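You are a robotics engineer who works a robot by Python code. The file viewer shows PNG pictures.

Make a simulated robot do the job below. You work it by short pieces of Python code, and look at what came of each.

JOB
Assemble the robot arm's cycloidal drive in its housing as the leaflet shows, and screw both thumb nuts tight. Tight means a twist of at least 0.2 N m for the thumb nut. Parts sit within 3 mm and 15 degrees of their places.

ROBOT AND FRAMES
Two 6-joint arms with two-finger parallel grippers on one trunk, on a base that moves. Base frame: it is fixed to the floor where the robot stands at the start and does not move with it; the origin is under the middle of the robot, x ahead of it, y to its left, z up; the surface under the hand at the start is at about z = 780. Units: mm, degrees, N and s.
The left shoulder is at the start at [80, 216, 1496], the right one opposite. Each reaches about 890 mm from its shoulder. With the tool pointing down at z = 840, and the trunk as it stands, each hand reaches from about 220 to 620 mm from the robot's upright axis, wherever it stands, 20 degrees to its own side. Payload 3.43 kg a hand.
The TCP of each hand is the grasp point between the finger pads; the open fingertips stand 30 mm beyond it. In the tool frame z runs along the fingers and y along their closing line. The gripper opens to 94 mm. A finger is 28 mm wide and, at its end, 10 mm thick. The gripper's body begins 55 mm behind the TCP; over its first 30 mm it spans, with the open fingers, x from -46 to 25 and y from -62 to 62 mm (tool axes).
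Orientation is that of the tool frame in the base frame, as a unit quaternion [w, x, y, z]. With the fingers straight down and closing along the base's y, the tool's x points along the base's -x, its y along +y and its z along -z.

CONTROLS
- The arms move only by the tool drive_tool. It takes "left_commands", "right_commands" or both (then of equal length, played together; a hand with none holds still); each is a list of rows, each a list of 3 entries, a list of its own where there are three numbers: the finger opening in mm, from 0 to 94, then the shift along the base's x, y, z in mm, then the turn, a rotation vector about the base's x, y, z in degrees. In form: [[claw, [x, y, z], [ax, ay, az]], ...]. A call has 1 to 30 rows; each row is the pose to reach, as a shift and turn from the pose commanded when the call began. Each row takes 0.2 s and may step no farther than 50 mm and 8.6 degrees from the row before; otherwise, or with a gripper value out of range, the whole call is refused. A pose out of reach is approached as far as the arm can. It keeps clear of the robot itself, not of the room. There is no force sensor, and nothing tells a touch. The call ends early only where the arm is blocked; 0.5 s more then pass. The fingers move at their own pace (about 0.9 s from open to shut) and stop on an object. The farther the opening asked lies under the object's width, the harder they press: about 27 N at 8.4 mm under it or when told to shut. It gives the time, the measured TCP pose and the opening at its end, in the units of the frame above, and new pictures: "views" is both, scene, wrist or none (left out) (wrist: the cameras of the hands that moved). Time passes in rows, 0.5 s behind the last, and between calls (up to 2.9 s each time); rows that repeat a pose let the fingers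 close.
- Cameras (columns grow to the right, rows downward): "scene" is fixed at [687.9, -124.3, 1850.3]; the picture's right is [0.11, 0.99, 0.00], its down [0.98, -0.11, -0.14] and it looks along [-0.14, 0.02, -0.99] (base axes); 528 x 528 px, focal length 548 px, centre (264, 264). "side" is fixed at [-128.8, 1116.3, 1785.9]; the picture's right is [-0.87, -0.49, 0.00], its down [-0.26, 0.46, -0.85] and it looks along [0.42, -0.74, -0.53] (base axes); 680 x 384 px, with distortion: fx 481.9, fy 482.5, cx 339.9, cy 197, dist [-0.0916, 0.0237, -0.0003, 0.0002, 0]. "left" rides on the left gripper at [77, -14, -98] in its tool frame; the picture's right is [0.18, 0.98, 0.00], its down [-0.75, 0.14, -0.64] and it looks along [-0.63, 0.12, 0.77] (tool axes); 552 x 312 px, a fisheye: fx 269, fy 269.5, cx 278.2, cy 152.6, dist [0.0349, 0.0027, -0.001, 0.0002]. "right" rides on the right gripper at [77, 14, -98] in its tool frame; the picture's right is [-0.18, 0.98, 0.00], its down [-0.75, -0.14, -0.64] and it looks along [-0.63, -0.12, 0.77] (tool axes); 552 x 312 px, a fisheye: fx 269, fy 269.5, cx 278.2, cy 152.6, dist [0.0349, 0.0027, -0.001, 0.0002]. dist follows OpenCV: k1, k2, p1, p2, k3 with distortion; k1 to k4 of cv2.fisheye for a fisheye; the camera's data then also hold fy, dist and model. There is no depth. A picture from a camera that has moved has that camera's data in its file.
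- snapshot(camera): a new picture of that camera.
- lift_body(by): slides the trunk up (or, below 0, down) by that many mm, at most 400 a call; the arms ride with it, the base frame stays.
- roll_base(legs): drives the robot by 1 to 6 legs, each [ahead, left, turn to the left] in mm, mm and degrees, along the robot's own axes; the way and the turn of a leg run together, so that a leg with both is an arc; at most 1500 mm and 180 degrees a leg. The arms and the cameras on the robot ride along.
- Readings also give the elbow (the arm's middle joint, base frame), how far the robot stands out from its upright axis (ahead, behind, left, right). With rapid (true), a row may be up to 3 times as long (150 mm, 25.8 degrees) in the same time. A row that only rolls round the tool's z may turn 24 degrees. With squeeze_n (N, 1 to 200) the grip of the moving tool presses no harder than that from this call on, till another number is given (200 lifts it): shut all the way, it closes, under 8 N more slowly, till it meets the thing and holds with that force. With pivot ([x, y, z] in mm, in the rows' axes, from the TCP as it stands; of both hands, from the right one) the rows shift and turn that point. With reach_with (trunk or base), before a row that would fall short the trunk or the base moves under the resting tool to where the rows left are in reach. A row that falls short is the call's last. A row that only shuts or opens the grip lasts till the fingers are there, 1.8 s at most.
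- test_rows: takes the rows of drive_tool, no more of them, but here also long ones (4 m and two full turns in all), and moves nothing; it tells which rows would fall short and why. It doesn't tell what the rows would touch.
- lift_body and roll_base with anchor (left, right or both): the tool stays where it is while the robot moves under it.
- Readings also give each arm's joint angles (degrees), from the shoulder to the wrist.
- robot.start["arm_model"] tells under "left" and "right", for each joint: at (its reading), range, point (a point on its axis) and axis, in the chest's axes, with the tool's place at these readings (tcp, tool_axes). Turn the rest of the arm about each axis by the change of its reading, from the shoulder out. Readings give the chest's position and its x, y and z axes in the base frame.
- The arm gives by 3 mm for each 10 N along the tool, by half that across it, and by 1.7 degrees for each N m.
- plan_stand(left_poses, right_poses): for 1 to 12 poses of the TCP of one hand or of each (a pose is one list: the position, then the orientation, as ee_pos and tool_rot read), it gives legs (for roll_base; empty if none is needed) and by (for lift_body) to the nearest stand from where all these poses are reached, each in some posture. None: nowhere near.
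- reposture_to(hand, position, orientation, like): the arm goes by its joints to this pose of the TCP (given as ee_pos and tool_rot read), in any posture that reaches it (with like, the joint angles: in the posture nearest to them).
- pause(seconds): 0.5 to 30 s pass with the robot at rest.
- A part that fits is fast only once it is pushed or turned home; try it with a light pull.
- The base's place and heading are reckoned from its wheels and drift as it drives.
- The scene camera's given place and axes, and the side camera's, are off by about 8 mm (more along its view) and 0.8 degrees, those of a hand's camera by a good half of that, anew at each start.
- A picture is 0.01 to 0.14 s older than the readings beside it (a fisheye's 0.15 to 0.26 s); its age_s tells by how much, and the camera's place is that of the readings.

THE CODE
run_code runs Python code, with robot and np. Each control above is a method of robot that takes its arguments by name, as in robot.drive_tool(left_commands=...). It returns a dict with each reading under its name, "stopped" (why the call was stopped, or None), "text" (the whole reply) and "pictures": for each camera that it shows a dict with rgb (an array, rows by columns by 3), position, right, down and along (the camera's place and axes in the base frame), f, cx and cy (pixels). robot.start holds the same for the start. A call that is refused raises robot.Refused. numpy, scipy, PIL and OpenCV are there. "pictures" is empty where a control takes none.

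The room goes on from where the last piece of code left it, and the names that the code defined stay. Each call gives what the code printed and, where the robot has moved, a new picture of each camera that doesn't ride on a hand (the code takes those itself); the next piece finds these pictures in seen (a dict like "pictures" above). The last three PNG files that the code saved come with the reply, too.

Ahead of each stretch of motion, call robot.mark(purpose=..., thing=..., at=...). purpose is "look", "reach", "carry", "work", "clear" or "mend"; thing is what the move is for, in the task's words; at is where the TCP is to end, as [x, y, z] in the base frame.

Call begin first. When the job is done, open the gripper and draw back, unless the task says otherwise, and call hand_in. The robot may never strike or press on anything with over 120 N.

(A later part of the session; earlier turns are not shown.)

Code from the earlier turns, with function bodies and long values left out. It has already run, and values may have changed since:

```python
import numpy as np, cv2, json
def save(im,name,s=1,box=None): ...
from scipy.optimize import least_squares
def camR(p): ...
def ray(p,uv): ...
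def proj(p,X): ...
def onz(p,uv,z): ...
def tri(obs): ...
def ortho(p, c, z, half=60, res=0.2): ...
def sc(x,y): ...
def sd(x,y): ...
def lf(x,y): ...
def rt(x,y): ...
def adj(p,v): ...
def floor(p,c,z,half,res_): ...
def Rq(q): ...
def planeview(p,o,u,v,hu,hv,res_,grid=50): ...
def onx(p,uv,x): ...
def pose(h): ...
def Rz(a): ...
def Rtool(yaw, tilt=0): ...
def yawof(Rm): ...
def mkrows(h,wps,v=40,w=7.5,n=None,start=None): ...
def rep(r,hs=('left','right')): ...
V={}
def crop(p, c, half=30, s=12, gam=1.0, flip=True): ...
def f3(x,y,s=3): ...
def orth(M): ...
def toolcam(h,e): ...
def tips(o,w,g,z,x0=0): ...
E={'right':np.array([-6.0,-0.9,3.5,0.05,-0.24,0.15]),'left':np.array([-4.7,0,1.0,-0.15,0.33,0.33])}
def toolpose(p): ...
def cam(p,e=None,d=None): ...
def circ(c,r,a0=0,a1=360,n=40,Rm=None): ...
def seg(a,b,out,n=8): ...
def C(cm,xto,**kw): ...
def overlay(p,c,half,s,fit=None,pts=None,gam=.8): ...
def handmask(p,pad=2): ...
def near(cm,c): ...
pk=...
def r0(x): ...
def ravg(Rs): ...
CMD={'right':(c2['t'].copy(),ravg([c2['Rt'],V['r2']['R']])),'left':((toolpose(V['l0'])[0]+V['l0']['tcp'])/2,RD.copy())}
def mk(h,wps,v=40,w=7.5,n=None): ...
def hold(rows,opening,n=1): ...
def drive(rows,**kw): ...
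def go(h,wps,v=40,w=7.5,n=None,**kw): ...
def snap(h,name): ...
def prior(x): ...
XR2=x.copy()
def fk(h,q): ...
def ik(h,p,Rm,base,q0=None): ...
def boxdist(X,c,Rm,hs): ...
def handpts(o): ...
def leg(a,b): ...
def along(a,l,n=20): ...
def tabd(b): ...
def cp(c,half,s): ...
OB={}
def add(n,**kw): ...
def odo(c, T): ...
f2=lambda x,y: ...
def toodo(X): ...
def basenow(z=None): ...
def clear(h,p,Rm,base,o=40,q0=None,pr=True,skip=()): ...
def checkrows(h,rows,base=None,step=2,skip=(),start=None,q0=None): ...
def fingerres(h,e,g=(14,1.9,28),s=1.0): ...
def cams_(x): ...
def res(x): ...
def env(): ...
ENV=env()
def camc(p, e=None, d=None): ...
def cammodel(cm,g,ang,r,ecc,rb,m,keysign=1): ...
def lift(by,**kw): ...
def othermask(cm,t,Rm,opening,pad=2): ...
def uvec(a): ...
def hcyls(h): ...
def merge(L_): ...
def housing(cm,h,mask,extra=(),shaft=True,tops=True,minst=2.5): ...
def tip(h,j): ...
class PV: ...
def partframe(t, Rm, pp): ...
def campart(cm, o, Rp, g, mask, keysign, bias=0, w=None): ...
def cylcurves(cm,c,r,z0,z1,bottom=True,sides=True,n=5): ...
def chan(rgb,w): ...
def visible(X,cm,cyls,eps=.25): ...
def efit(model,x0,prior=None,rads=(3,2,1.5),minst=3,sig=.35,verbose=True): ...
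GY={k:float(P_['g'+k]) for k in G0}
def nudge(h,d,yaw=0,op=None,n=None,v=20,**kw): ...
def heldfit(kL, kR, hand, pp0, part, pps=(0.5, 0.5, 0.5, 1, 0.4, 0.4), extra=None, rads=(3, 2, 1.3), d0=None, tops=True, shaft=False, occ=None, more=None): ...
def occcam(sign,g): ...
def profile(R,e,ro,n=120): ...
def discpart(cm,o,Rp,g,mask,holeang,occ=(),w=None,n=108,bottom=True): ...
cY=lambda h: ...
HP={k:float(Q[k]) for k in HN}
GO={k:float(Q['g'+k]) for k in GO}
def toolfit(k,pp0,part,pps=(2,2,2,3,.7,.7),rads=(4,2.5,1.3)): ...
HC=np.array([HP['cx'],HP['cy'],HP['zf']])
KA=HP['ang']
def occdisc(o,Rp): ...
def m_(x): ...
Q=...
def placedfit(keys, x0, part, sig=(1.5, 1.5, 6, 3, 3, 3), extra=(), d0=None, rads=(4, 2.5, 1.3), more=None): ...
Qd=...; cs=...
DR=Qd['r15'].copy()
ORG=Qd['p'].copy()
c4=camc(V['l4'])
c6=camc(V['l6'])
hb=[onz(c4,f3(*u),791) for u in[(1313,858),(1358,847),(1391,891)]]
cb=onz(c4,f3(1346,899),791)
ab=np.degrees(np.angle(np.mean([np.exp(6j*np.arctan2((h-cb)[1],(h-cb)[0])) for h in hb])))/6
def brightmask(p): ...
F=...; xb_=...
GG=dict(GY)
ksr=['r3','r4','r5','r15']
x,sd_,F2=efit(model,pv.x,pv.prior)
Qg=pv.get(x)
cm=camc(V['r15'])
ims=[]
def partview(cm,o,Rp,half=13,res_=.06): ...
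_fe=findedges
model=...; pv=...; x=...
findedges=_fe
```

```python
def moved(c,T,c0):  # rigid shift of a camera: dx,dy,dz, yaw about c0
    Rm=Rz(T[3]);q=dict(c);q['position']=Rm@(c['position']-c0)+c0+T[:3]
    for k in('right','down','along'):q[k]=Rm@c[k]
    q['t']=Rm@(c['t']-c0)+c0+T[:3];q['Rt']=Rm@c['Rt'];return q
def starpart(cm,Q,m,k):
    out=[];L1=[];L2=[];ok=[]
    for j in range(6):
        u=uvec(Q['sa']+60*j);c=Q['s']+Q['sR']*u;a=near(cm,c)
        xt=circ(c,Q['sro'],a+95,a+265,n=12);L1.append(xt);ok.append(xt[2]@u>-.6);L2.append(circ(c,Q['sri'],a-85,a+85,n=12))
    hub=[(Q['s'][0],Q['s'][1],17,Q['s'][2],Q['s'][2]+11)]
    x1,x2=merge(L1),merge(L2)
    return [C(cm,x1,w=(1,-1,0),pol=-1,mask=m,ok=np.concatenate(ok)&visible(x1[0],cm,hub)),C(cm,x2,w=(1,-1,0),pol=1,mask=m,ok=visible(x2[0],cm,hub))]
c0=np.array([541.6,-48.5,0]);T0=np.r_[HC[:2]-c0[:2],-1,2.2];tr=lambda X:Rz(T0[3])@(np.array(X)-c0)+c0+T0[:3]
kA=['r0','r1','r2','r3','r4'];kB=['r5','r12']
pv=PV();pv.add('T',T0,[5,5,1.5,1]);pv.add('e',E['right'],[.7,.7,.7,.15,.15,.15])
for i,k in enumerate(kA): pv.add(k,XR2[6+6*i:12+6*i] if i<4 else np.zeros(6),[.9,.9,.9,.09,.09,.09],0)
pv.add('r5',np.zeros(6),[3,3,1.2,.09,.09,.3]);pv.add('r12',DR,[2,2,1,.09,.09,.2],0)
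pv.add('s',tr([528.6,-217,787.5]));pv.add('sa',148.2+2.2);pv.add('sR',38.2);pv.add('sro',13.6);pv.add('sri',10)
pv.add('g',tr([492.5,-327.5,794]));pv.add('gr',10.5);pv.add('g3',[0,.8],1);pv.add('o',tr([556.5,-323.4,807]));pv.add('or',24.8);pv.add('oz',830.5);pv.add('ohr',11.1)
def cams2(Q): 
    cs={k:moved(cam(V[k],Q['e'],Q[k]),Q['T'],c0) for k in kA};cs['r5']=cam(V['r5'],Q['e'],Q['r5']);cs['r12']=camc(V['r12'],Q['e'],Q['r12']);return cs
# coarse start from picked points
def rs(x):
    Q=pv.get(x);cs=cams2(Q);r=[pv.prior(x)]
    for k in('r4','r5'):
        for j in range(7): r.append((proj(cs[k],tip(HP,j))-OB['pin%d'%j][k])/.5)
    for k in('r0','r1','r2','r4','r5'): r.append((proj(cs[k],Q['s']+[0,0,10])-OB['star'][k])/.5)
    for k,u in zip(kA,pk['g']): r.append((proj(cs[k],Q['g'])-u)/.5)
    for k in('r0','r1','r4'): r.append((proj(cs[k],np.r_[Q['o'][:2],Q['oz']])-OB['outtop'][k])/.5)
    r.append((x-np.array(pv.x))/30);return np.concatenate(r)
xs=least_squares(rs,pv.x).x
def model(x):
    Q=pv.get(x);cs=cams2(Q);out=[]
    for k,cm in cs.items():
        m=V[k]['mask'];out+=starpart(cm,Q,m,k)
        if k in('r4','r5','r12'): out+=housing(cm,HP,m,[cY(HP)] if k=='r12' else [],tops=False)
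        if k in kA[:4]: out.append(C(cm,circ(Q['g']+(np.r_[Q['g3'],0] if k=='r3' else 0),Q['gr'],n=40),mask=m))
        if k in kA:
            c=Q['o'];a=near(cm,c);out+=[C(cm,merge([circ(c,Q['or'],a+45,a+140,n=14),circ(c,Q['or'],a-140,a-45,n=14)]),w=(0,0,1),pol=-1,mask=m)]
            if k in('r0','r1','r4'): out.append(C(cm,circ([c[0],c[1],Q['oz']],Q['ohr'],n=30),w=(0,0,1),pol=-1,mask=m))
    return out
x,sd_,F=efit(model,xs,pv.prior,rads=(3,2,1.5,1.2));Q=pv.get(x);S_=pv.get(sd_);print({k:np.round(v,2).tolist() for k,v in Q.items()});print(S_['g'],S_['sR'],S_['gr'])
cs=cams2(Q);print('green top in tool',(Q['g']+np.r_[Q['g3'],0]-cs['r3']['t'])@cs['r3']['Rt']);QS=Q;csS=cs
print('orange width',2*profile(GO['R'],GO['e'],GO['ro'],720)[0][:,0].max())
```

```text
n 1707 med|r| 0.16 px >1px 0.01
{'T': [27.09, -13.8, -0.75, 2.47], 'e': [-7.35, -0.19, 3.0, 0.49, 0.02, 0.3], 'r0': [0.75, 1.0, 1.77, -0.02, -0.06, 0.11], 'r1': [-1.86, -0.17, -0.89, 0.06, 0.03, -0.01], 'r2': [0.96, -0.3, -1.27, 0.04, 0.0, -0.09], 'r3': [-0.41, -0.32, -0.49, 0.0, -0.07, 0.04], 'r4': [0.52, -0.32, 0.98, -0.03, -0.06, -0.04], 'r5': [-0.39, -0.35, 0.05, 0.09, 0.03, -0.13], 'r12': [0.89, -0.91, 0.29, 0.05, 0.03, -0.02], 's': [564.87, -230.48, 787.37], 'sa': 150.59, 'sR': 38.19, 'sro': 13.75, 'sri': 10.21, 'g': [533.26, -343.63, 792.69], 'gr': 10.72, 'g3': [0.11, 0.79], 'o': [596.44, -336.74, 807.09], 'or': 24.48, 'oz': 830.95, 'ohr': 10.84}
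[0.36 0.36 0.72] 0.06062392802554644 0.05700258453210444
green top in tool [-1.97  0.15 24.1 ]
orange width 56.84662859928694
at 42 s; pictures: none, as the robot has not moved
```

```python
E['right']=QS['e'].copy();DR=QS['r12'].copy();cm=camc(V['r15'],None,DR);CMD['right']=(cm['t'].copy(),CMD['right'][1])
OUT=dict(c=QS['o'].copy(),r=QS['or'],zt=QS['oz'],rh=QS['ohr'])
pv=PV();pv.add('pp',[-1,-1.9,24.1,-110.3,0,0],[3,3,.2,1,.2,.2])
for kk,v in GY.items(): pv.add('g'+kk,v,.2)
def model(x):
    Q=pv.get(x);return sum([campart(dict(cm,rgb=V[k]['rgb']),*partframe(cm['t'],cm['Rt'],Q['pp']),{kk:Q['g'+kk] for kk in GY},handmask(V['r15'],0),1) for k in('r3','r4','r5','r15')],[])
x,_,_=efit(model,pv.x,pv.prior);Q=pv.get(x);print({k:np.round(v,2).tolist() for k,v in Q.items()});PPg=Q['pp'].copy();PPg[3]=-110.3;GG={kk:float(Q['g'+kk]) for kk in GY}
ENV['tube']=(np.array([717.7,107,800]),np.eye(3),np.array([9,9,21]))
b=basenow()
for yw in(-110.7,-50.7,-170.7,69.3,129.3):
    for z in(815,845,900): clear('left',[913.8,-11.6,z],Rtool(yw),b,68)
```

```text
n 330 med|r| 0.15 px >1px 0.04
{'pp': [-1.05, -2.08, 24.03, -110.93, 0.07, 0.34], 'gr': 10.61, 'gecc': 2.37, 'grb': 4.61, 'gh': 11.0, 'gkw': 2.27, 'gkl': 6.83}
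left [913.8 -11.6 815. ] err 0.0 [ 12.  13.   0.  60.   0. -73. -32.] [(16.0, 'body', 'wall'), (19.0, 'body', 'wall2'), (21.0, 'body', 'sill'), (22.0, 'fing', 'wall')]
left [913.8 -11.6 845. ] err 0.0 [ 12.  11.   0.  69.  -0. -80. -32.] [(16.0, 'body', 'wall'), (22.0, 'fing', 'wall'), (22.0, 'fing', 'wall2'), (23.0, 'body', 'rib')]
left [913.8 -11.6 900. ] err 0.0 [ 12.   9.   0.  81.  -0. -90. -32.] [(16.0, 'body', 'wall'), (22.0, 'fing', 'wall'), (25.0, 'fing', 'wall2'), (30.0, 'fore', 'wall')]
left [913.8 -11.6 815. ] err 0.0 [ 12.  13.   0.  60.   0. -73.  28.] [(18.0, 'body', 'rib'), (18.0, 'body', 'wall'), (19.0, 'body', 'sill'), (20.0, 'body', 'wall2')]
left [913.8 -11.6 845. ] err 0.0 [ 12.  11.   0.  69.  -0. -80.  28.] [(18.0, 'body', 'rib'), (18.0, 'body', 'wall'), (25.0, 'body', 'sill'), (25.0, 'fing', 'rib')]
left [913.8 -11.6 900. ] err 0.0 [ 12.   9.   0.  81.  -0. -90.  28.] [(18.0, 'body', 'wall'), (25.0, 'fing', 'rib'), (27.0, 'fing', 'wall'), (29.0, 'cam', 'leaf')]
left [913.8 -11.6 815. ] err 0.0 [ 12.  13.   0.  60.   0. -73. -92.] [(-25.0, 'cam', 'wall'), (17.0, 'body', 'sill'), (20.0, 'fing', 'sill'), (28.0, 'body', 'rib')]
left [913.8 -11.6 845. ] err 0.0 [ 12.  11.   0.  69.  -0. -80. -92.] [(-25.0, 'cam', 'wall'), (20.0, 'fing', 'sill'), (24.0, 'body', 'sill'), (28.0, 'body', 'rib')]
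left [913.8 -11.6 900. ] err 0.0 [ 12.   9.   0.  81.  -0. -90. -92.] [(-25.0, 'cam', 'wall'), (20.0, 'fing', 'sill'), (30.0, 'fore', 'wall'), (31.0, 'wrist', 'wall')]
left [913.8 -11.6 815. ] err 0.0 [ 12.  13.   0.  60.   0. -73. 148.] [(16.0, 'body', 'wall'), (19.0, 'body', 'wall2'), (22.0, 'fing', 'wall'), (22.0, 'fing', 'wall2')]
left [913.8 -11.6 845. ] err 0.0 [ 12.  11.   0.  69.  -0. -80. 148.] [(16.0, 'body', 'wall'), (22.0, 'fing', 'wall'), (22.0, 'fing', 'wall2'), (23.0, 'body', 'rib')]
left [913.8 -11.6 900. ] err 0.0 [ 12.   9.   0.  81.  -0. -90. 148.] [(16.0, 'body', 'wall'), (22.0, 'fing', 'wall'), (25.0, 'fing', 'wall2'), (30.0, 'fore', 'wall')]
left [913.8 -11.6 815. ] err 0.0 [  12.   13.    0.   60.    0.  -73. -152.] [(-11.0, 'cam', 'wall'), (18.0, 'body', 'rib'), (18.0, 'body', 'wall'), (18.0, 'cam', 'sill')]
left [913.8 -11.6 845. ] err 0.0 [  12.   11.    0.   69.   -0.  -80. -152.] [(-11.0, 'cam', 'wall'), (18.0, 'body', 'rib'), (18.0, 'body', 'wall'), (25.0, 'fing', 'rib')]
left [913.8 -11.6 900. ] err 0.0 [  12.    9.    0.   81.   -0.  -90. -152.] [(-11.0, 'cam', 'wall'), (18.0, 'body', 'wall'), (25.0, 'fing', 'rib'), (27.0, 'fing', 'wall')]
at 42 s; pictures: none, as the robot has not moved
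```

```python
p0=CMD['left'][0]
rl=mk('left',[(p0+[0,0,45],Rtool(-235),64),([600,20,965],Rtool(-215),66),([690,125,955],Rtool(-175),68),([830,135,930],Rtool(-135),68),([905,70,895],Rtool(-116),68),([913.8,-8,865],Rtool(-110.7),68),([913.8,-11.6,843],Rtool(-110.7),68)],v=42,w=8)
Rg=Rtool(KA-PPg[3]);tg=HC*[1,1,0]-Rg@[PPg[0],PPg[1],0]+[0,0,913.5]
rr=mk('right',[([440,-50,975],Rtool(-35),0),([545,-58,945],Rtool(10),0),(tg,Rg,0)],v=30,w=7.5)
rr=[[0,[0,0,0],[0,0,0]]]*max(0,len(rl)-len(rr))+rr
checkrows('left',rl[2:]);checkrows('right',rr,skip=['housing'])
print(len(rl),len(rr),[round(float(np.linalg.norm(p0+a[1]-CMD['right'][0]-b[1]))) for a,b in zip(rl,rr)])
print(robot.test_rows(left_commands=rl,right_commands=rr)['text'])
```

```text
left 18 rows; min [((16.0, 'body', 'wall'), 16, np.float64(0.0)), ((16.0, 'body', 'wall'), 17, np.float64(0.0))] max err 0.0 end q [ 12.  11.   0.  68.  -0. -79. -32.]
right 20 rows; min [((105.0, 'fing', 'leaf'), 19, np.float64(0.0)), ((120.0, 'fing', 'leaf'), 18, np.float64(0.0))] max err 0.0 end q [-21.  21.   0.  67.   0. -88. -90.]
20 20 [202, 197, 208, 230, 250, 270, 291, 310, 326, 339, 354, 371, 386, 399, 410, 415, 405, 383, 363, 356]
every row is in reach
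at 42 s; pictures: scene, side
```

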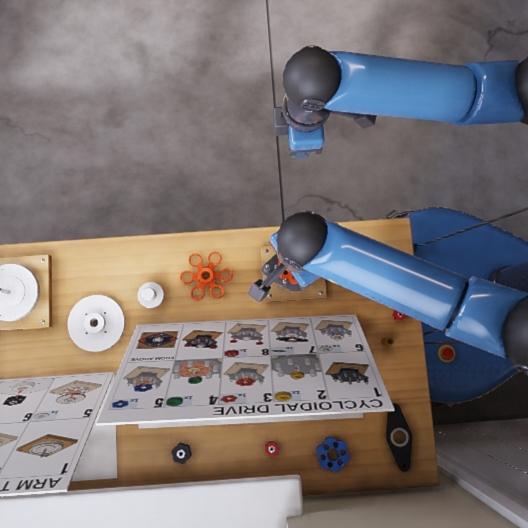

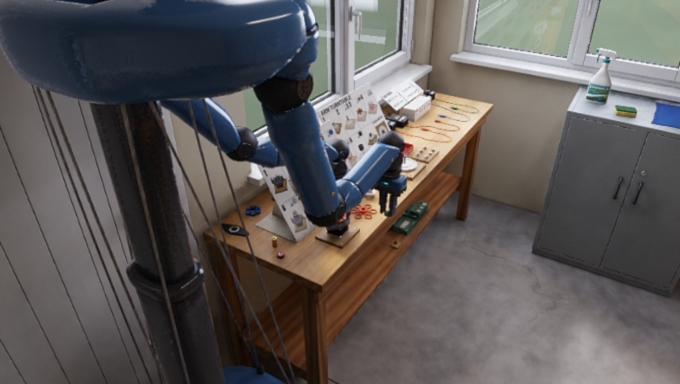

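```python
print(np.round([p0+r[1] for r in rl[:4]]).tolist())
assert rl[1][1][2]>35 and abs(rl[0][1][1])<4
robot.mark(purpose='carry',thing='green cam',at=[float(tg[0]),float(tg[1]),893])
drive({'left':rl,'right':rr});snap('left','l17');snap('right','r16')
def orange_more(cm,m,occ=()): 
    return discpart(cm,ORG[:3],Rz(ORG[3]),GO,m,30,hcyls(HP)+list(occ),bottom=False)
exO=[(HC[0],HC[1]-2.5,31,HC[2],HC[2]+9.7)]
Q,cs,o_,Rp,F=heldfit(None,'r16','right',PPg,lambda cm,o,Rp,m:campart(cm,o,Rp,GG,m,1),pps=(.5,.5,.15,.5,.2,.2),occ=occcam(1,GG),extra=exO,more=orange_more,d0={'right':np.zeros(6)},rads=(5,3,2,1.3))
save(overlay(cs['right'],(280,90),(95,75),9,F,gam=.65),'r.png');save(V['l17']['rgb'][::-1,::-1].copy(),'l.png',2)
```

```text
[[569.0, -61.0, 924.0], [570.0, -57.0, 950.0], [582.0, -23.0, 960.0], [598.0, 16.0, 965.0]]
left [913.9 -10.1 842.7] yaw -110.78 z-axis [-0.09 -0.07] open 67.5 J [11.6, 11.2, 0.0, 68.3, 0.1, -79.4, -32.4] t 46.6
right [566.9 -56.  913.3] yaw 20.28 z-axis [-0.23 -0.04] open 20.2 J [-20.6, 20.9, 0.0, 67.2, -0.1, -88.1, -89.7] t 46.6
  read-cmd [ 0.1  1.5 -0.3] [-0.07  0.09 -0.08]
  read-cmd [-1.3   1.04 -0.2 ] [-0.04  0.23  0.13]
n 405 med|r| 0.26 px >1px 0.08
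{'right': [2.06, -0.36, -1.86, 0.08, 0.09, -0.21], 'pp': [-0.98, -2.06, 23.98, -110.28, -0.06, 0.32]}
part [571.64 -58.14 887.29] rel. shaft [ 1.74  0.5  39.5 ] dir -90.29 axis [ 0.6  -0.03] tcp [570.13 -56.57 911.28] cmd [568.2  -57.04 913.5 ]
at 47 s; pictures: scene, side, r.png, l.png
```

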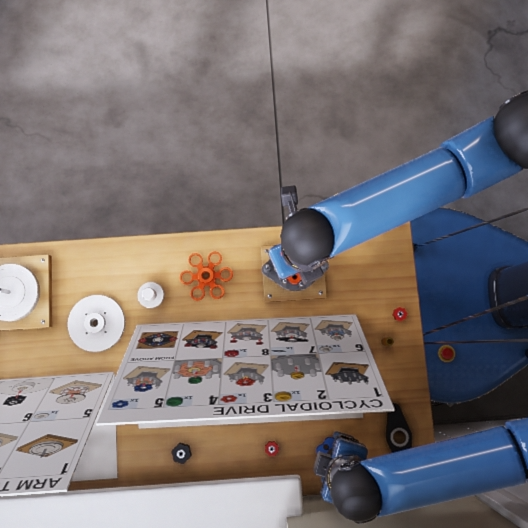

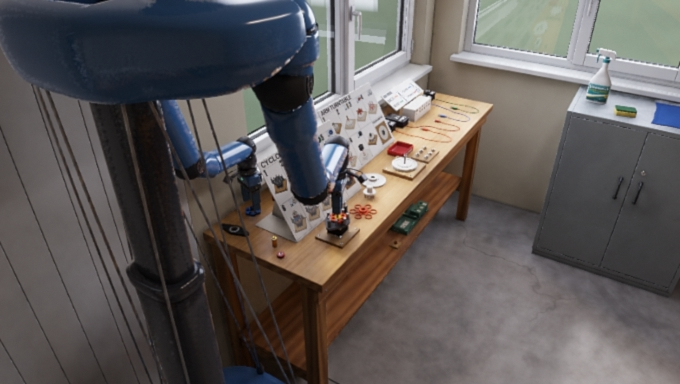

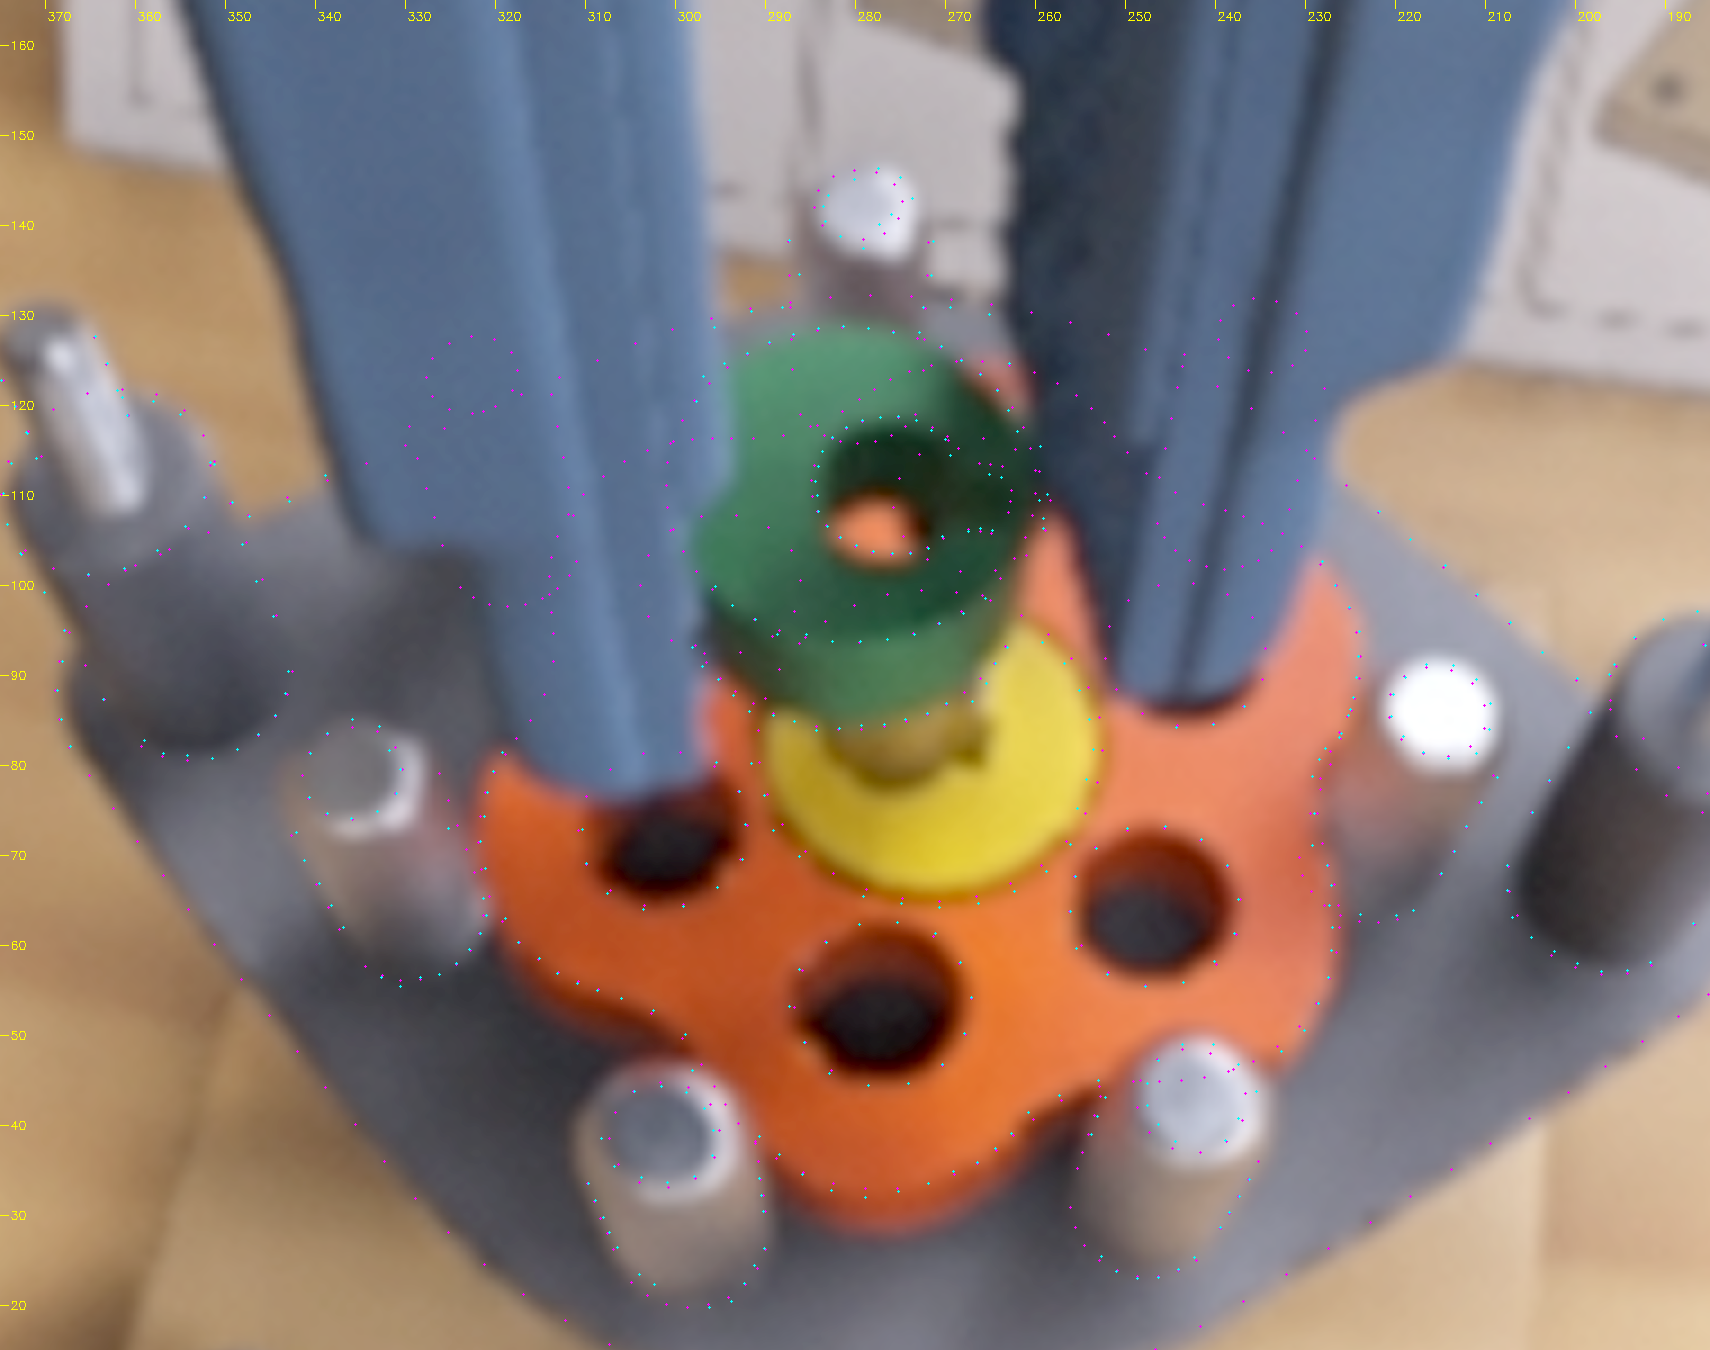

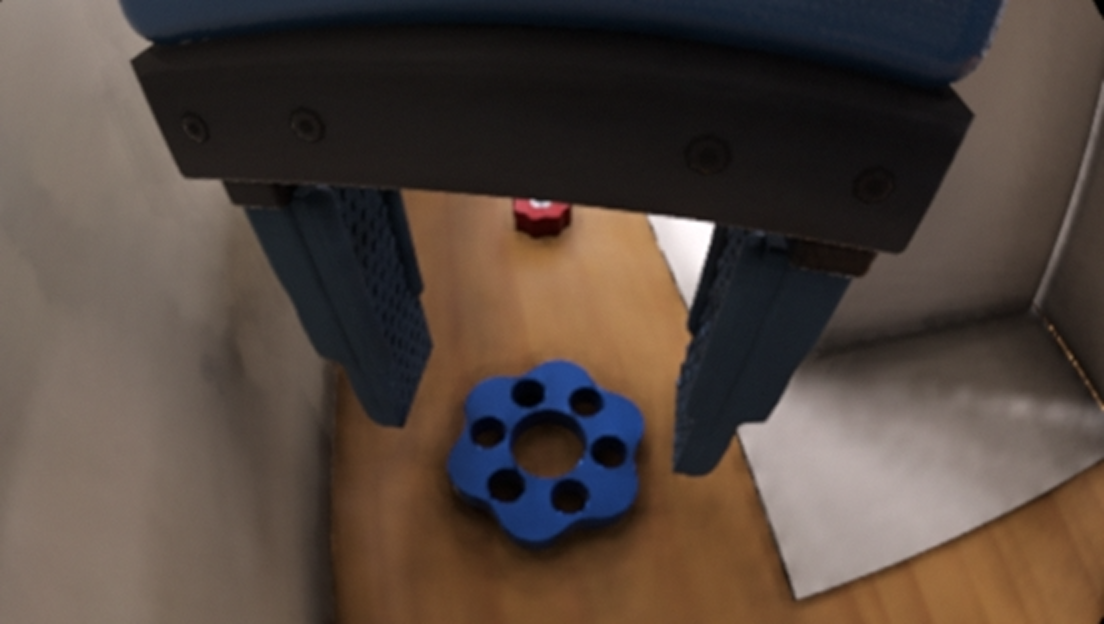

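```python
p0,R0=CMD['right'];d=np.array([-1.74,-.5,0]);R1=Rz(.3)@R0
go('right',[(p0+d+[0,0,-1.2],R1,0),(p0+d+[0,0,-13.2],R1,0)],v=3.2)
snap('right','r17')
Q,cs,o_,Rp,F=heldfit(None,'r17','right',PPg,lambda cm,o,Rp,m:campart(cm,o,Rp,GG,m,1),pps=(.5,.5,.15,.5,.2,.2),occ=occcam(1,GG),extra=exO,more=orange_more,d0={'right':Q['right']},rads=(4,2,1.3))
save(np.hstack([crop(V['r16'],(280,100),(45,45),10,.55)[0],crop(V['r17'],(280,100),(45,45),10,.55)[0]]),'r.png')
```

```text
right [565.4 -58.  899.7] yaw 20.62 z-axis [-0.13  0.09] open 20.2 J [-20.3, 21.4, 0.0, 64.1, -0.1, -85.6, -90.3] t 48.0
  read-cmd [-1.06 -0.46 -0.6 ] [0.09 0.13 0.17]
n 382 med|r| 0.28 px >1px 0.07
{'right': [2.1, 0.28, -1.21, 0.1, 0.11, -0.09], 'pp': [-1.08, -1.94, 24.0, -110.76, 0.02, 0.12]}
part [569.87 -58.79 874.59] rel. shaft [-0.03 -0.16 26.8 ] dir -90.25 axis [ 0.32 -0.1 ] tcp [568.27 -57.42 898.6 ] cmd [566.46 -57.54 900.3 ]
at 48 s; pictures: scene, side, r.png
```

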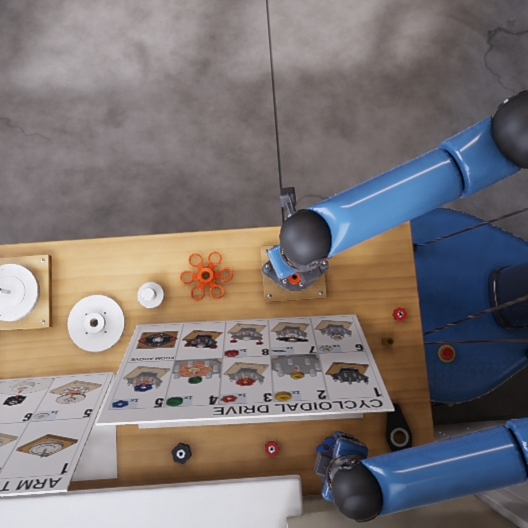

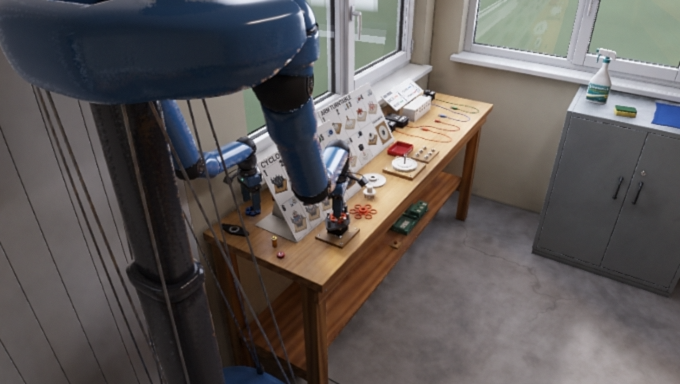

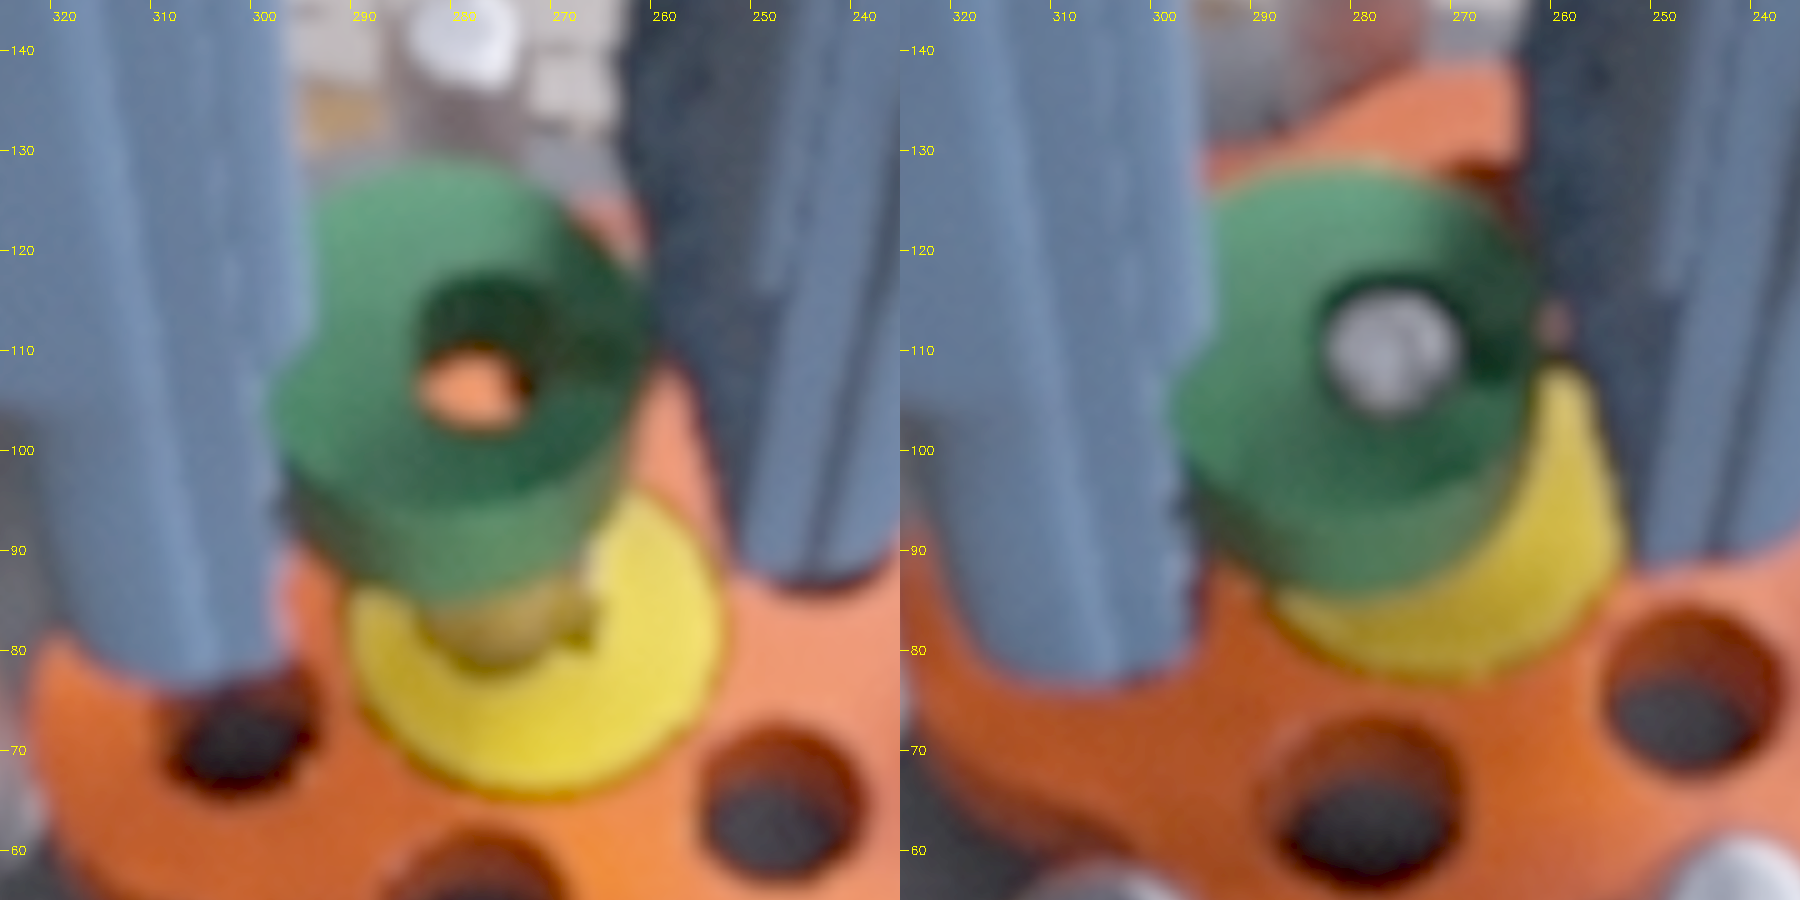

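```python
DRg=Q['right'].copy();PPg2=Q['pp'].copy()
cm=camc(V['l17']);pb=(np.array([913.8,-11.6,791])-cm['t'])@cm['Rt'];print(pb)
PPb,cm,F=toolfit('l17',[pb[0],pb[1],pb[2],90,0.27,-1.0],lambda cm,o,Rp,m:discpart(cm,o,Rp,GO,m,0),pps=(4,4,3,4,.5,.5),rads=(6,4,2.5,1.3))
ob,Rb=partframe(cm['t'],cm['Rt'],PPb);print('blue',ob,np.degrees(np.arctan2(Rb[1,0],Rb[0,0])))
save(overlay(cm,(280,90),(75,60),9,F,gam=.6),'l.png')
```

```text
[-0.94 -0.19 52.06]
n 226 med|r| 0.29 px >1px 0.03
in tool [-1.91 -1.22 52.9  89.67  0.49 -0.78] sd [0.08 0.03 0.18 0.11 0.21 0.21]
blue [912.49 -12.14 790.17] -21.121429670306835
at 48 s; pictures: l.png
```

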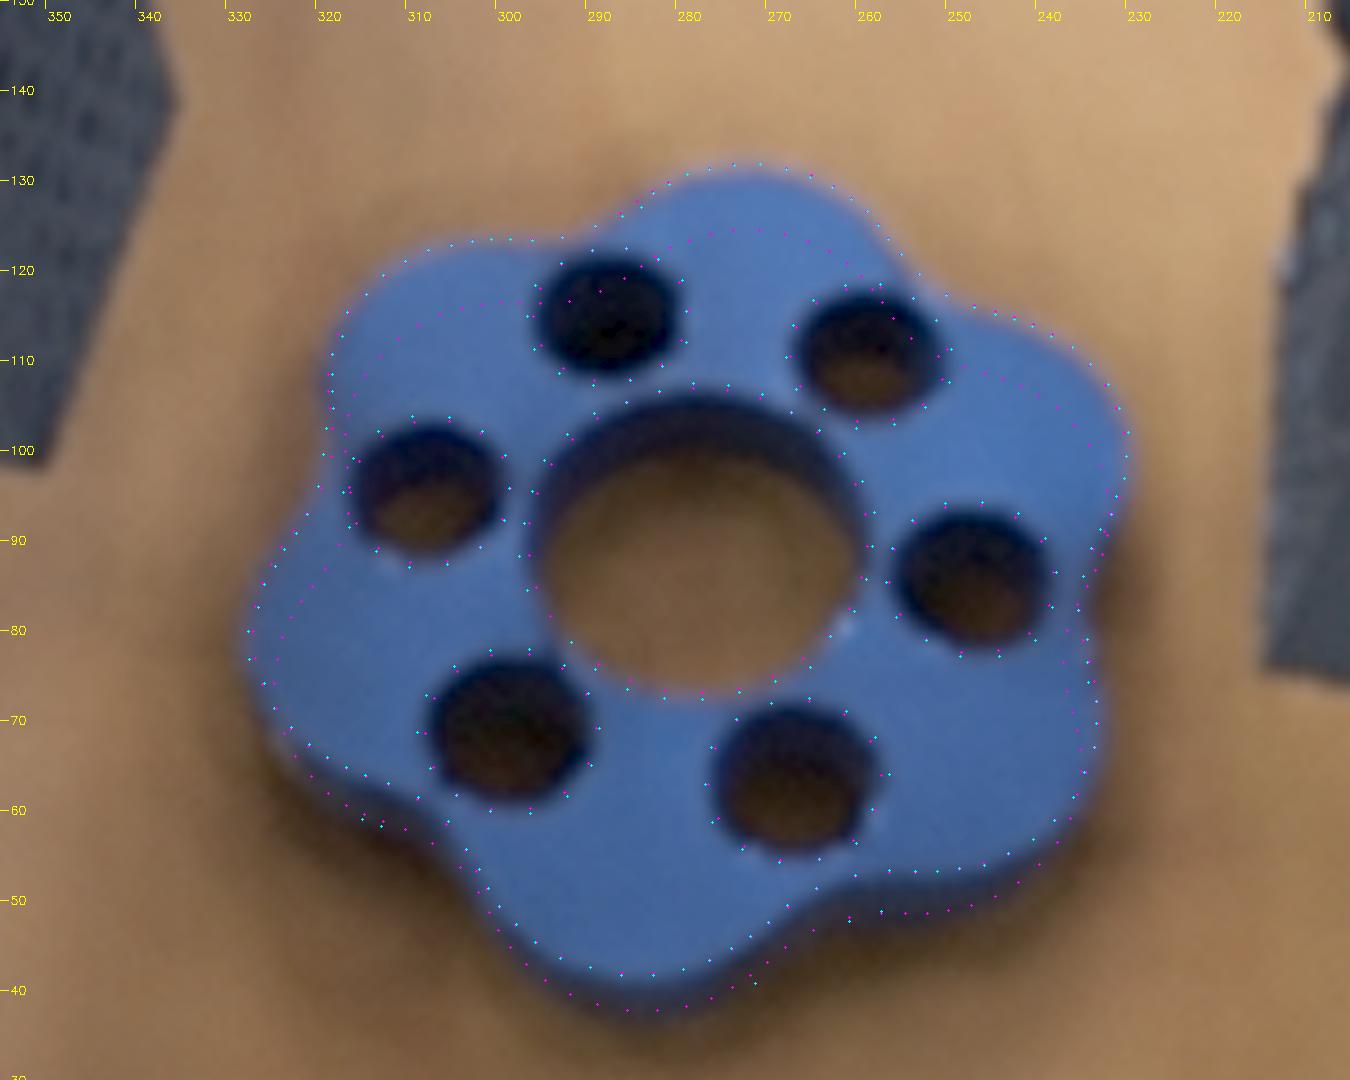

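```python
d=cm['Rt']@[-1.9,-.9,0]+[0,0,-28.5]
rl=hold(mk('left',[(CMD['left'][0]+d,Rz(-.3)@CMD['left'][1],64)],n=4),0)
rr=mk('right',[(CMD['right'][0]+[0,0,-6.8],None,0)],n=3)
drive({'left':rl,'right':rr});snap('left','l18');snap('right','r18')
PPb,cm,F=toolfit('l18',[0,-.3,24.4,90,0.27,-1.0],lambda cm,o,Rp,m:discpart(cm,o,Rp,GO,m,0))
Q,cs,o_,Rp,F2=heldfit(None,'r18','right',PPg2,lambda cm,o,Rp,m:campart(cm,o,Rp,GG,m,1)[:2],pps=(.5,.5,.15,.5,.2,.2),occ=occcam(1,GG),extra=exO,more=orange_more,d0={'right':DRg},rads=(4,2,1.3))
save(np.hstack([overlay(cm,(280,105),(70,64),7,F),crop(V['r18'],(280,100),(56,56),8,.55)[0]]),'r.png')
```

```text
left [911.7 -12.8 813.1] yaw -110.78 z-axis [ 0.07 -0.09] open 55.3 J [11.4, 13.3, 0.0, 59.8, 0.1, -73.0, -32.2] t 49.9
right [566.4 -57.8 892.8] yaw 20.62 z-axis [-0.11 -0.02] open 20.5 J [-20.4, 21.5, 0.0, 62.7, -0.1, -84.2, -90.3] t 49.9
  read-cmd [-0.58  0.26 -1.4 ] [-0.09 -0.06  0.22]
  read-cmd [-0.06 -0.26 -0.7 ] [-0.02  0.11  0.17]
n 224 med|r| 0.36 px >1px 0.06
in tool [-0.26 -0.31 23.15 89.92  0.37 -0.57] sd [0.07 0.03 0.14 0.1  0.17 0.17]
n 355 med|r| 0.30 px >1px 0.09
{'right': [1.92, 0.29, -1.48, 0.16, 0.11, 0.04], 'pp': [-1.41, -2.15, 23.92, -110.78, 0.04, 0.15]}
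part [570.46 -58.55 867.71] rel. shaft [ 0.56  0.08 19.92] dir -90.23 axis [ 0.37 -0.05] tcp [568.49 -57.09 891.64] cmd [566.46 -57.54 893.5 ]
at 50 s; pictures: scene, side, r.png
```

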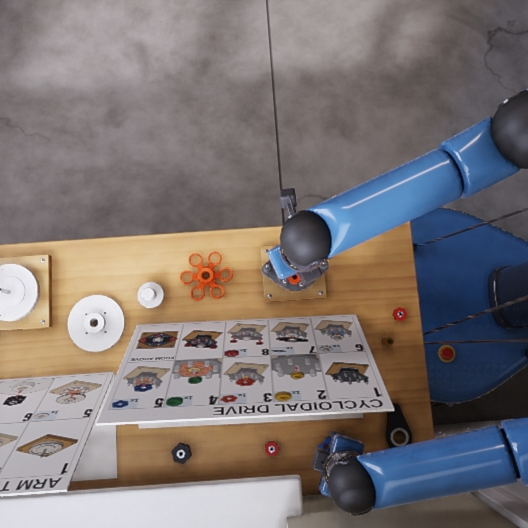

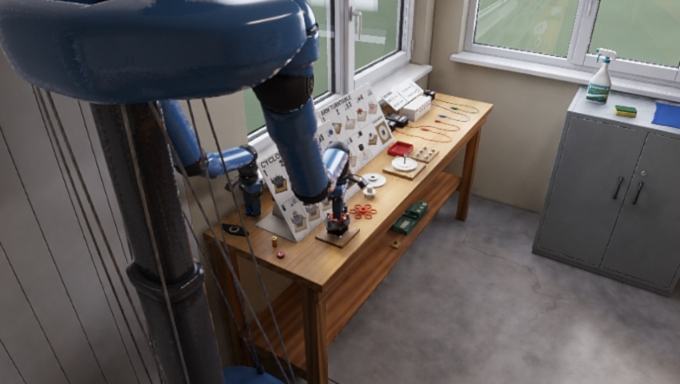

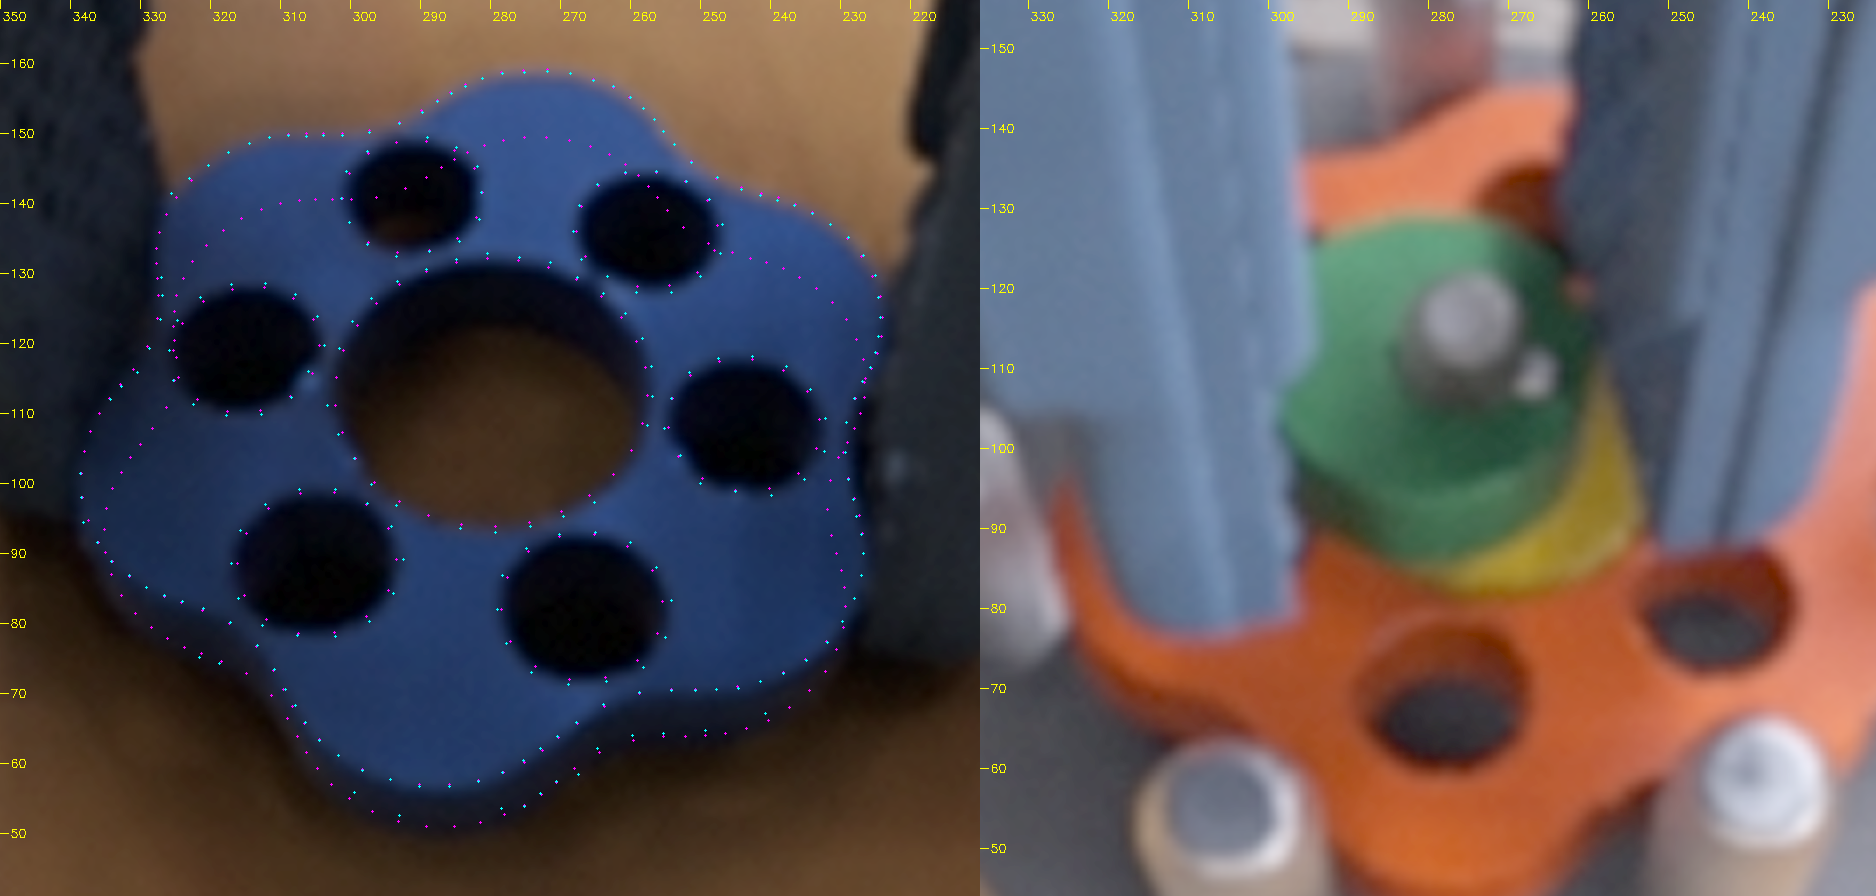

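```python
CMD['right']=(cs['right']['t'].copy(),CMD['right'][1]);pr=CMD['right'][0]
rr=[[27,[0,0,0],[0,0,0]]]+mkrows('right',[(pr+[0,0,40],None,27),(pr+[-40,3,66],Rtool(0),27),([395,-38,968],Rtool(-90),45)],v=40,w=8,start=CMD['right'])
for rw in rr: rw[0]=max(rw[0],27)
pl=CMD['left'][0]
Rb=Rtool(KA+90-PPb[3]);tb=HC*[1,1,0]-2.5*uvec(KA)-Rb@[PPb[0],PPb[1],0]+[0,0,909]
rl=mk('left',[(pl+[0,2,45],None,0),([900,70,895],Rtool(-108),0),([835,140,920],Rtool(-104),0),([710,125,940],Rtool(-98),0),([610,-15,945],Rtool(-92),0),(tb+[0,2,24],Rb,0),(tb,Rb,0)],v=40)
rl=[[0,[0,0,0],[0,0,0]]]*max(0,len(rr)-len(rl))+rl
print(len(rl),len(rr));n=max(len(rl),len(rr));rr2=rr+[rr[-1]]*(n-len(rr))
print([round(float(np.linalg.norm(pl+a[1]-pr-b[1]))) for a,b in zip(rl,rr2)]);print(np.round([pl+a[1] for a in rl]).tolist());print(np.round([pr+a[1] for a in rr[:6]]).tolist())
checkrows('left',rl,skip=['housing']);print(robot.test_rows(left_commands=rl,right_commands=rr2)['text'])
```

```text
17 17
[351, 350, 357, 377, 390, 388, 373, 348, 321, 299, 276, 250, 226, 205, 183, 176, 186]
[[912.0, -13.0, 837.0], [912.0, -7.0, 866.0], [908.0, 29.0, 883.0], [900.0, 70.0, 895.0], [882.0, 105.0, 906.0], [853.0, 134.0, 915.0], [821.0, 140.0, 923.0], [782.0, 137.0, 931.0], [741.0, 131.0, 937.0], [707.0, 124.0, 940.0], [682.0, 105.0, 942.0], [661.0, 72.0, 943.0], [641.0, 33.0, 944.0], [619.0, -3.0, 945.0], [590.0, -35.0, 943.0], [570.0, -55.0, 930.0], [570.0, -56.0, 909.0]]
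[[568.0, -57.0, 892.0], [568.0, -57.0, 915.0], [566.0, -57.0, 940.0], [549.0, -56.0, 952.0], [530.0, -54.0, 957.0], [516.0, -53.0, 959.0]]
left 17 rows; min [((17.0, 'body', 'wall'), 0, np.float64(0.0)), ((18.0, 'body', 'wall'), 1, np.float64(0.0))] max err 0.0 end q [-30.  29.   0.  53.   0. -82.  30.]
every row is in reach
at 50 s; pictures: scene, side
```

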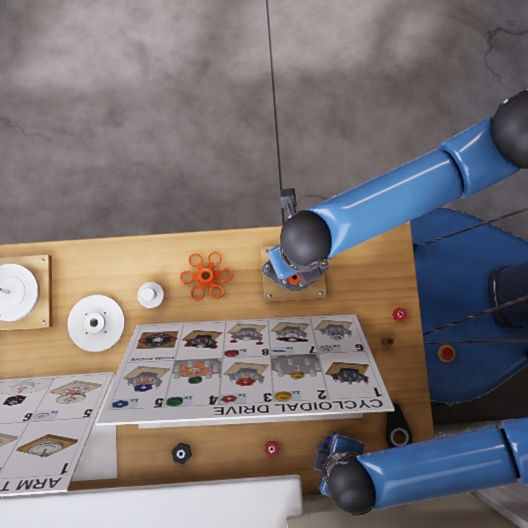

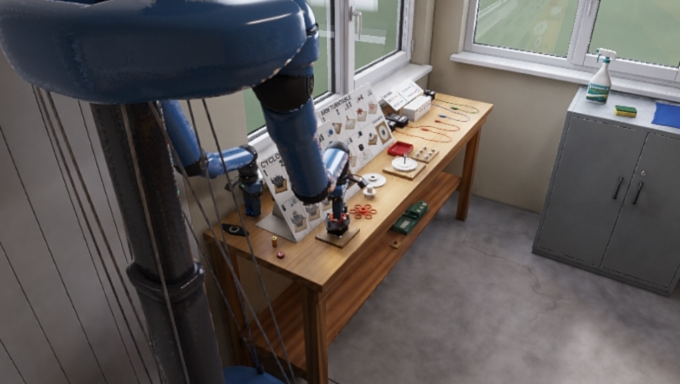

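```python
robot.mark(purpose='carry',thing='blue disc',at=[570,-56,900])
rl=[[0,[0,0,0],[0,0,0]]]+rl
drive({'left':rl,'right':rr});snap('left','l19');snap('right','r19')
cG=(HC[0],HC[1]+2.5,11,HC[2]+10,HC[2]+20.3)
def green_more(cm,m,occ=()):
    return orange_more(cm,m,list(occ)+[cG])
Q,cs,o_,Rp,F=heldfit('l19','r19','left',PPb,lambda cm,o,Rp,m:discpart(cm,o,Rp,GO,m,0,hcyls(HP)[8:]),occ=occdisc,extra=exO+[cG],more=green_more,d0={'left':np.zeros(6),'right':np.zeros(6)},rads=(5,3,2,1.3))
print('target',HC-2.5*uvec(KA),KA+90)
save(overlay(cs['left'],(280,90),(105,80),8,F,gam=.65),'l.png');save(overlay(cs['right'],proj(cs['right'],HC+[0,0,25]),(62,62),9,F,gam=.65),'r.png')
```

```text
left [569.3 -55.5 909. ] yaw -90.16 z-axis [-0.   -0.16] open 55.3 J [-30.3, 28.8, 0.0, 53.9, -0.1, -82.4, 30.1] t 54.9
right [392.6 -37.6 969.4] yaw -89.92 z-axis [0. 0.] open 44.8 J [1.0, 12.1, 0.0, 89.9, 0.0, -102.1, -1.2] t 54.9
  read-cmd [-0.92  0.38  0.  ] [-0.16  0.   -0.09]
  read-cmd [-2.4  0.4  1.4] [ 0.   -0.    0.08]
n 605 med|r| 0.32 px >1px 0.07
{'left': [2.03, 0.18, 0.27, -0.04, 0.02, 0.05], 'right': [-1.58, -0.83, 0.14, -0.16, -0.03, 0.08], 'pp': [0.07, -0.36, 22.35, 90.0, 0.22, 0.53]}
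part [571.57 -55.65 886.94] rel. shaft [ 1.67  2.98 39.15] dir -0.13 axis [ 0.2  -0.32] tcp [571.92 -55.64 909.29] cmd [570.22 -55.88 909.  ]
target [569.91 -56.14 847.79] -0.14868118926483476
at 55 s; pictures: scene, side, l.png, r.png
```

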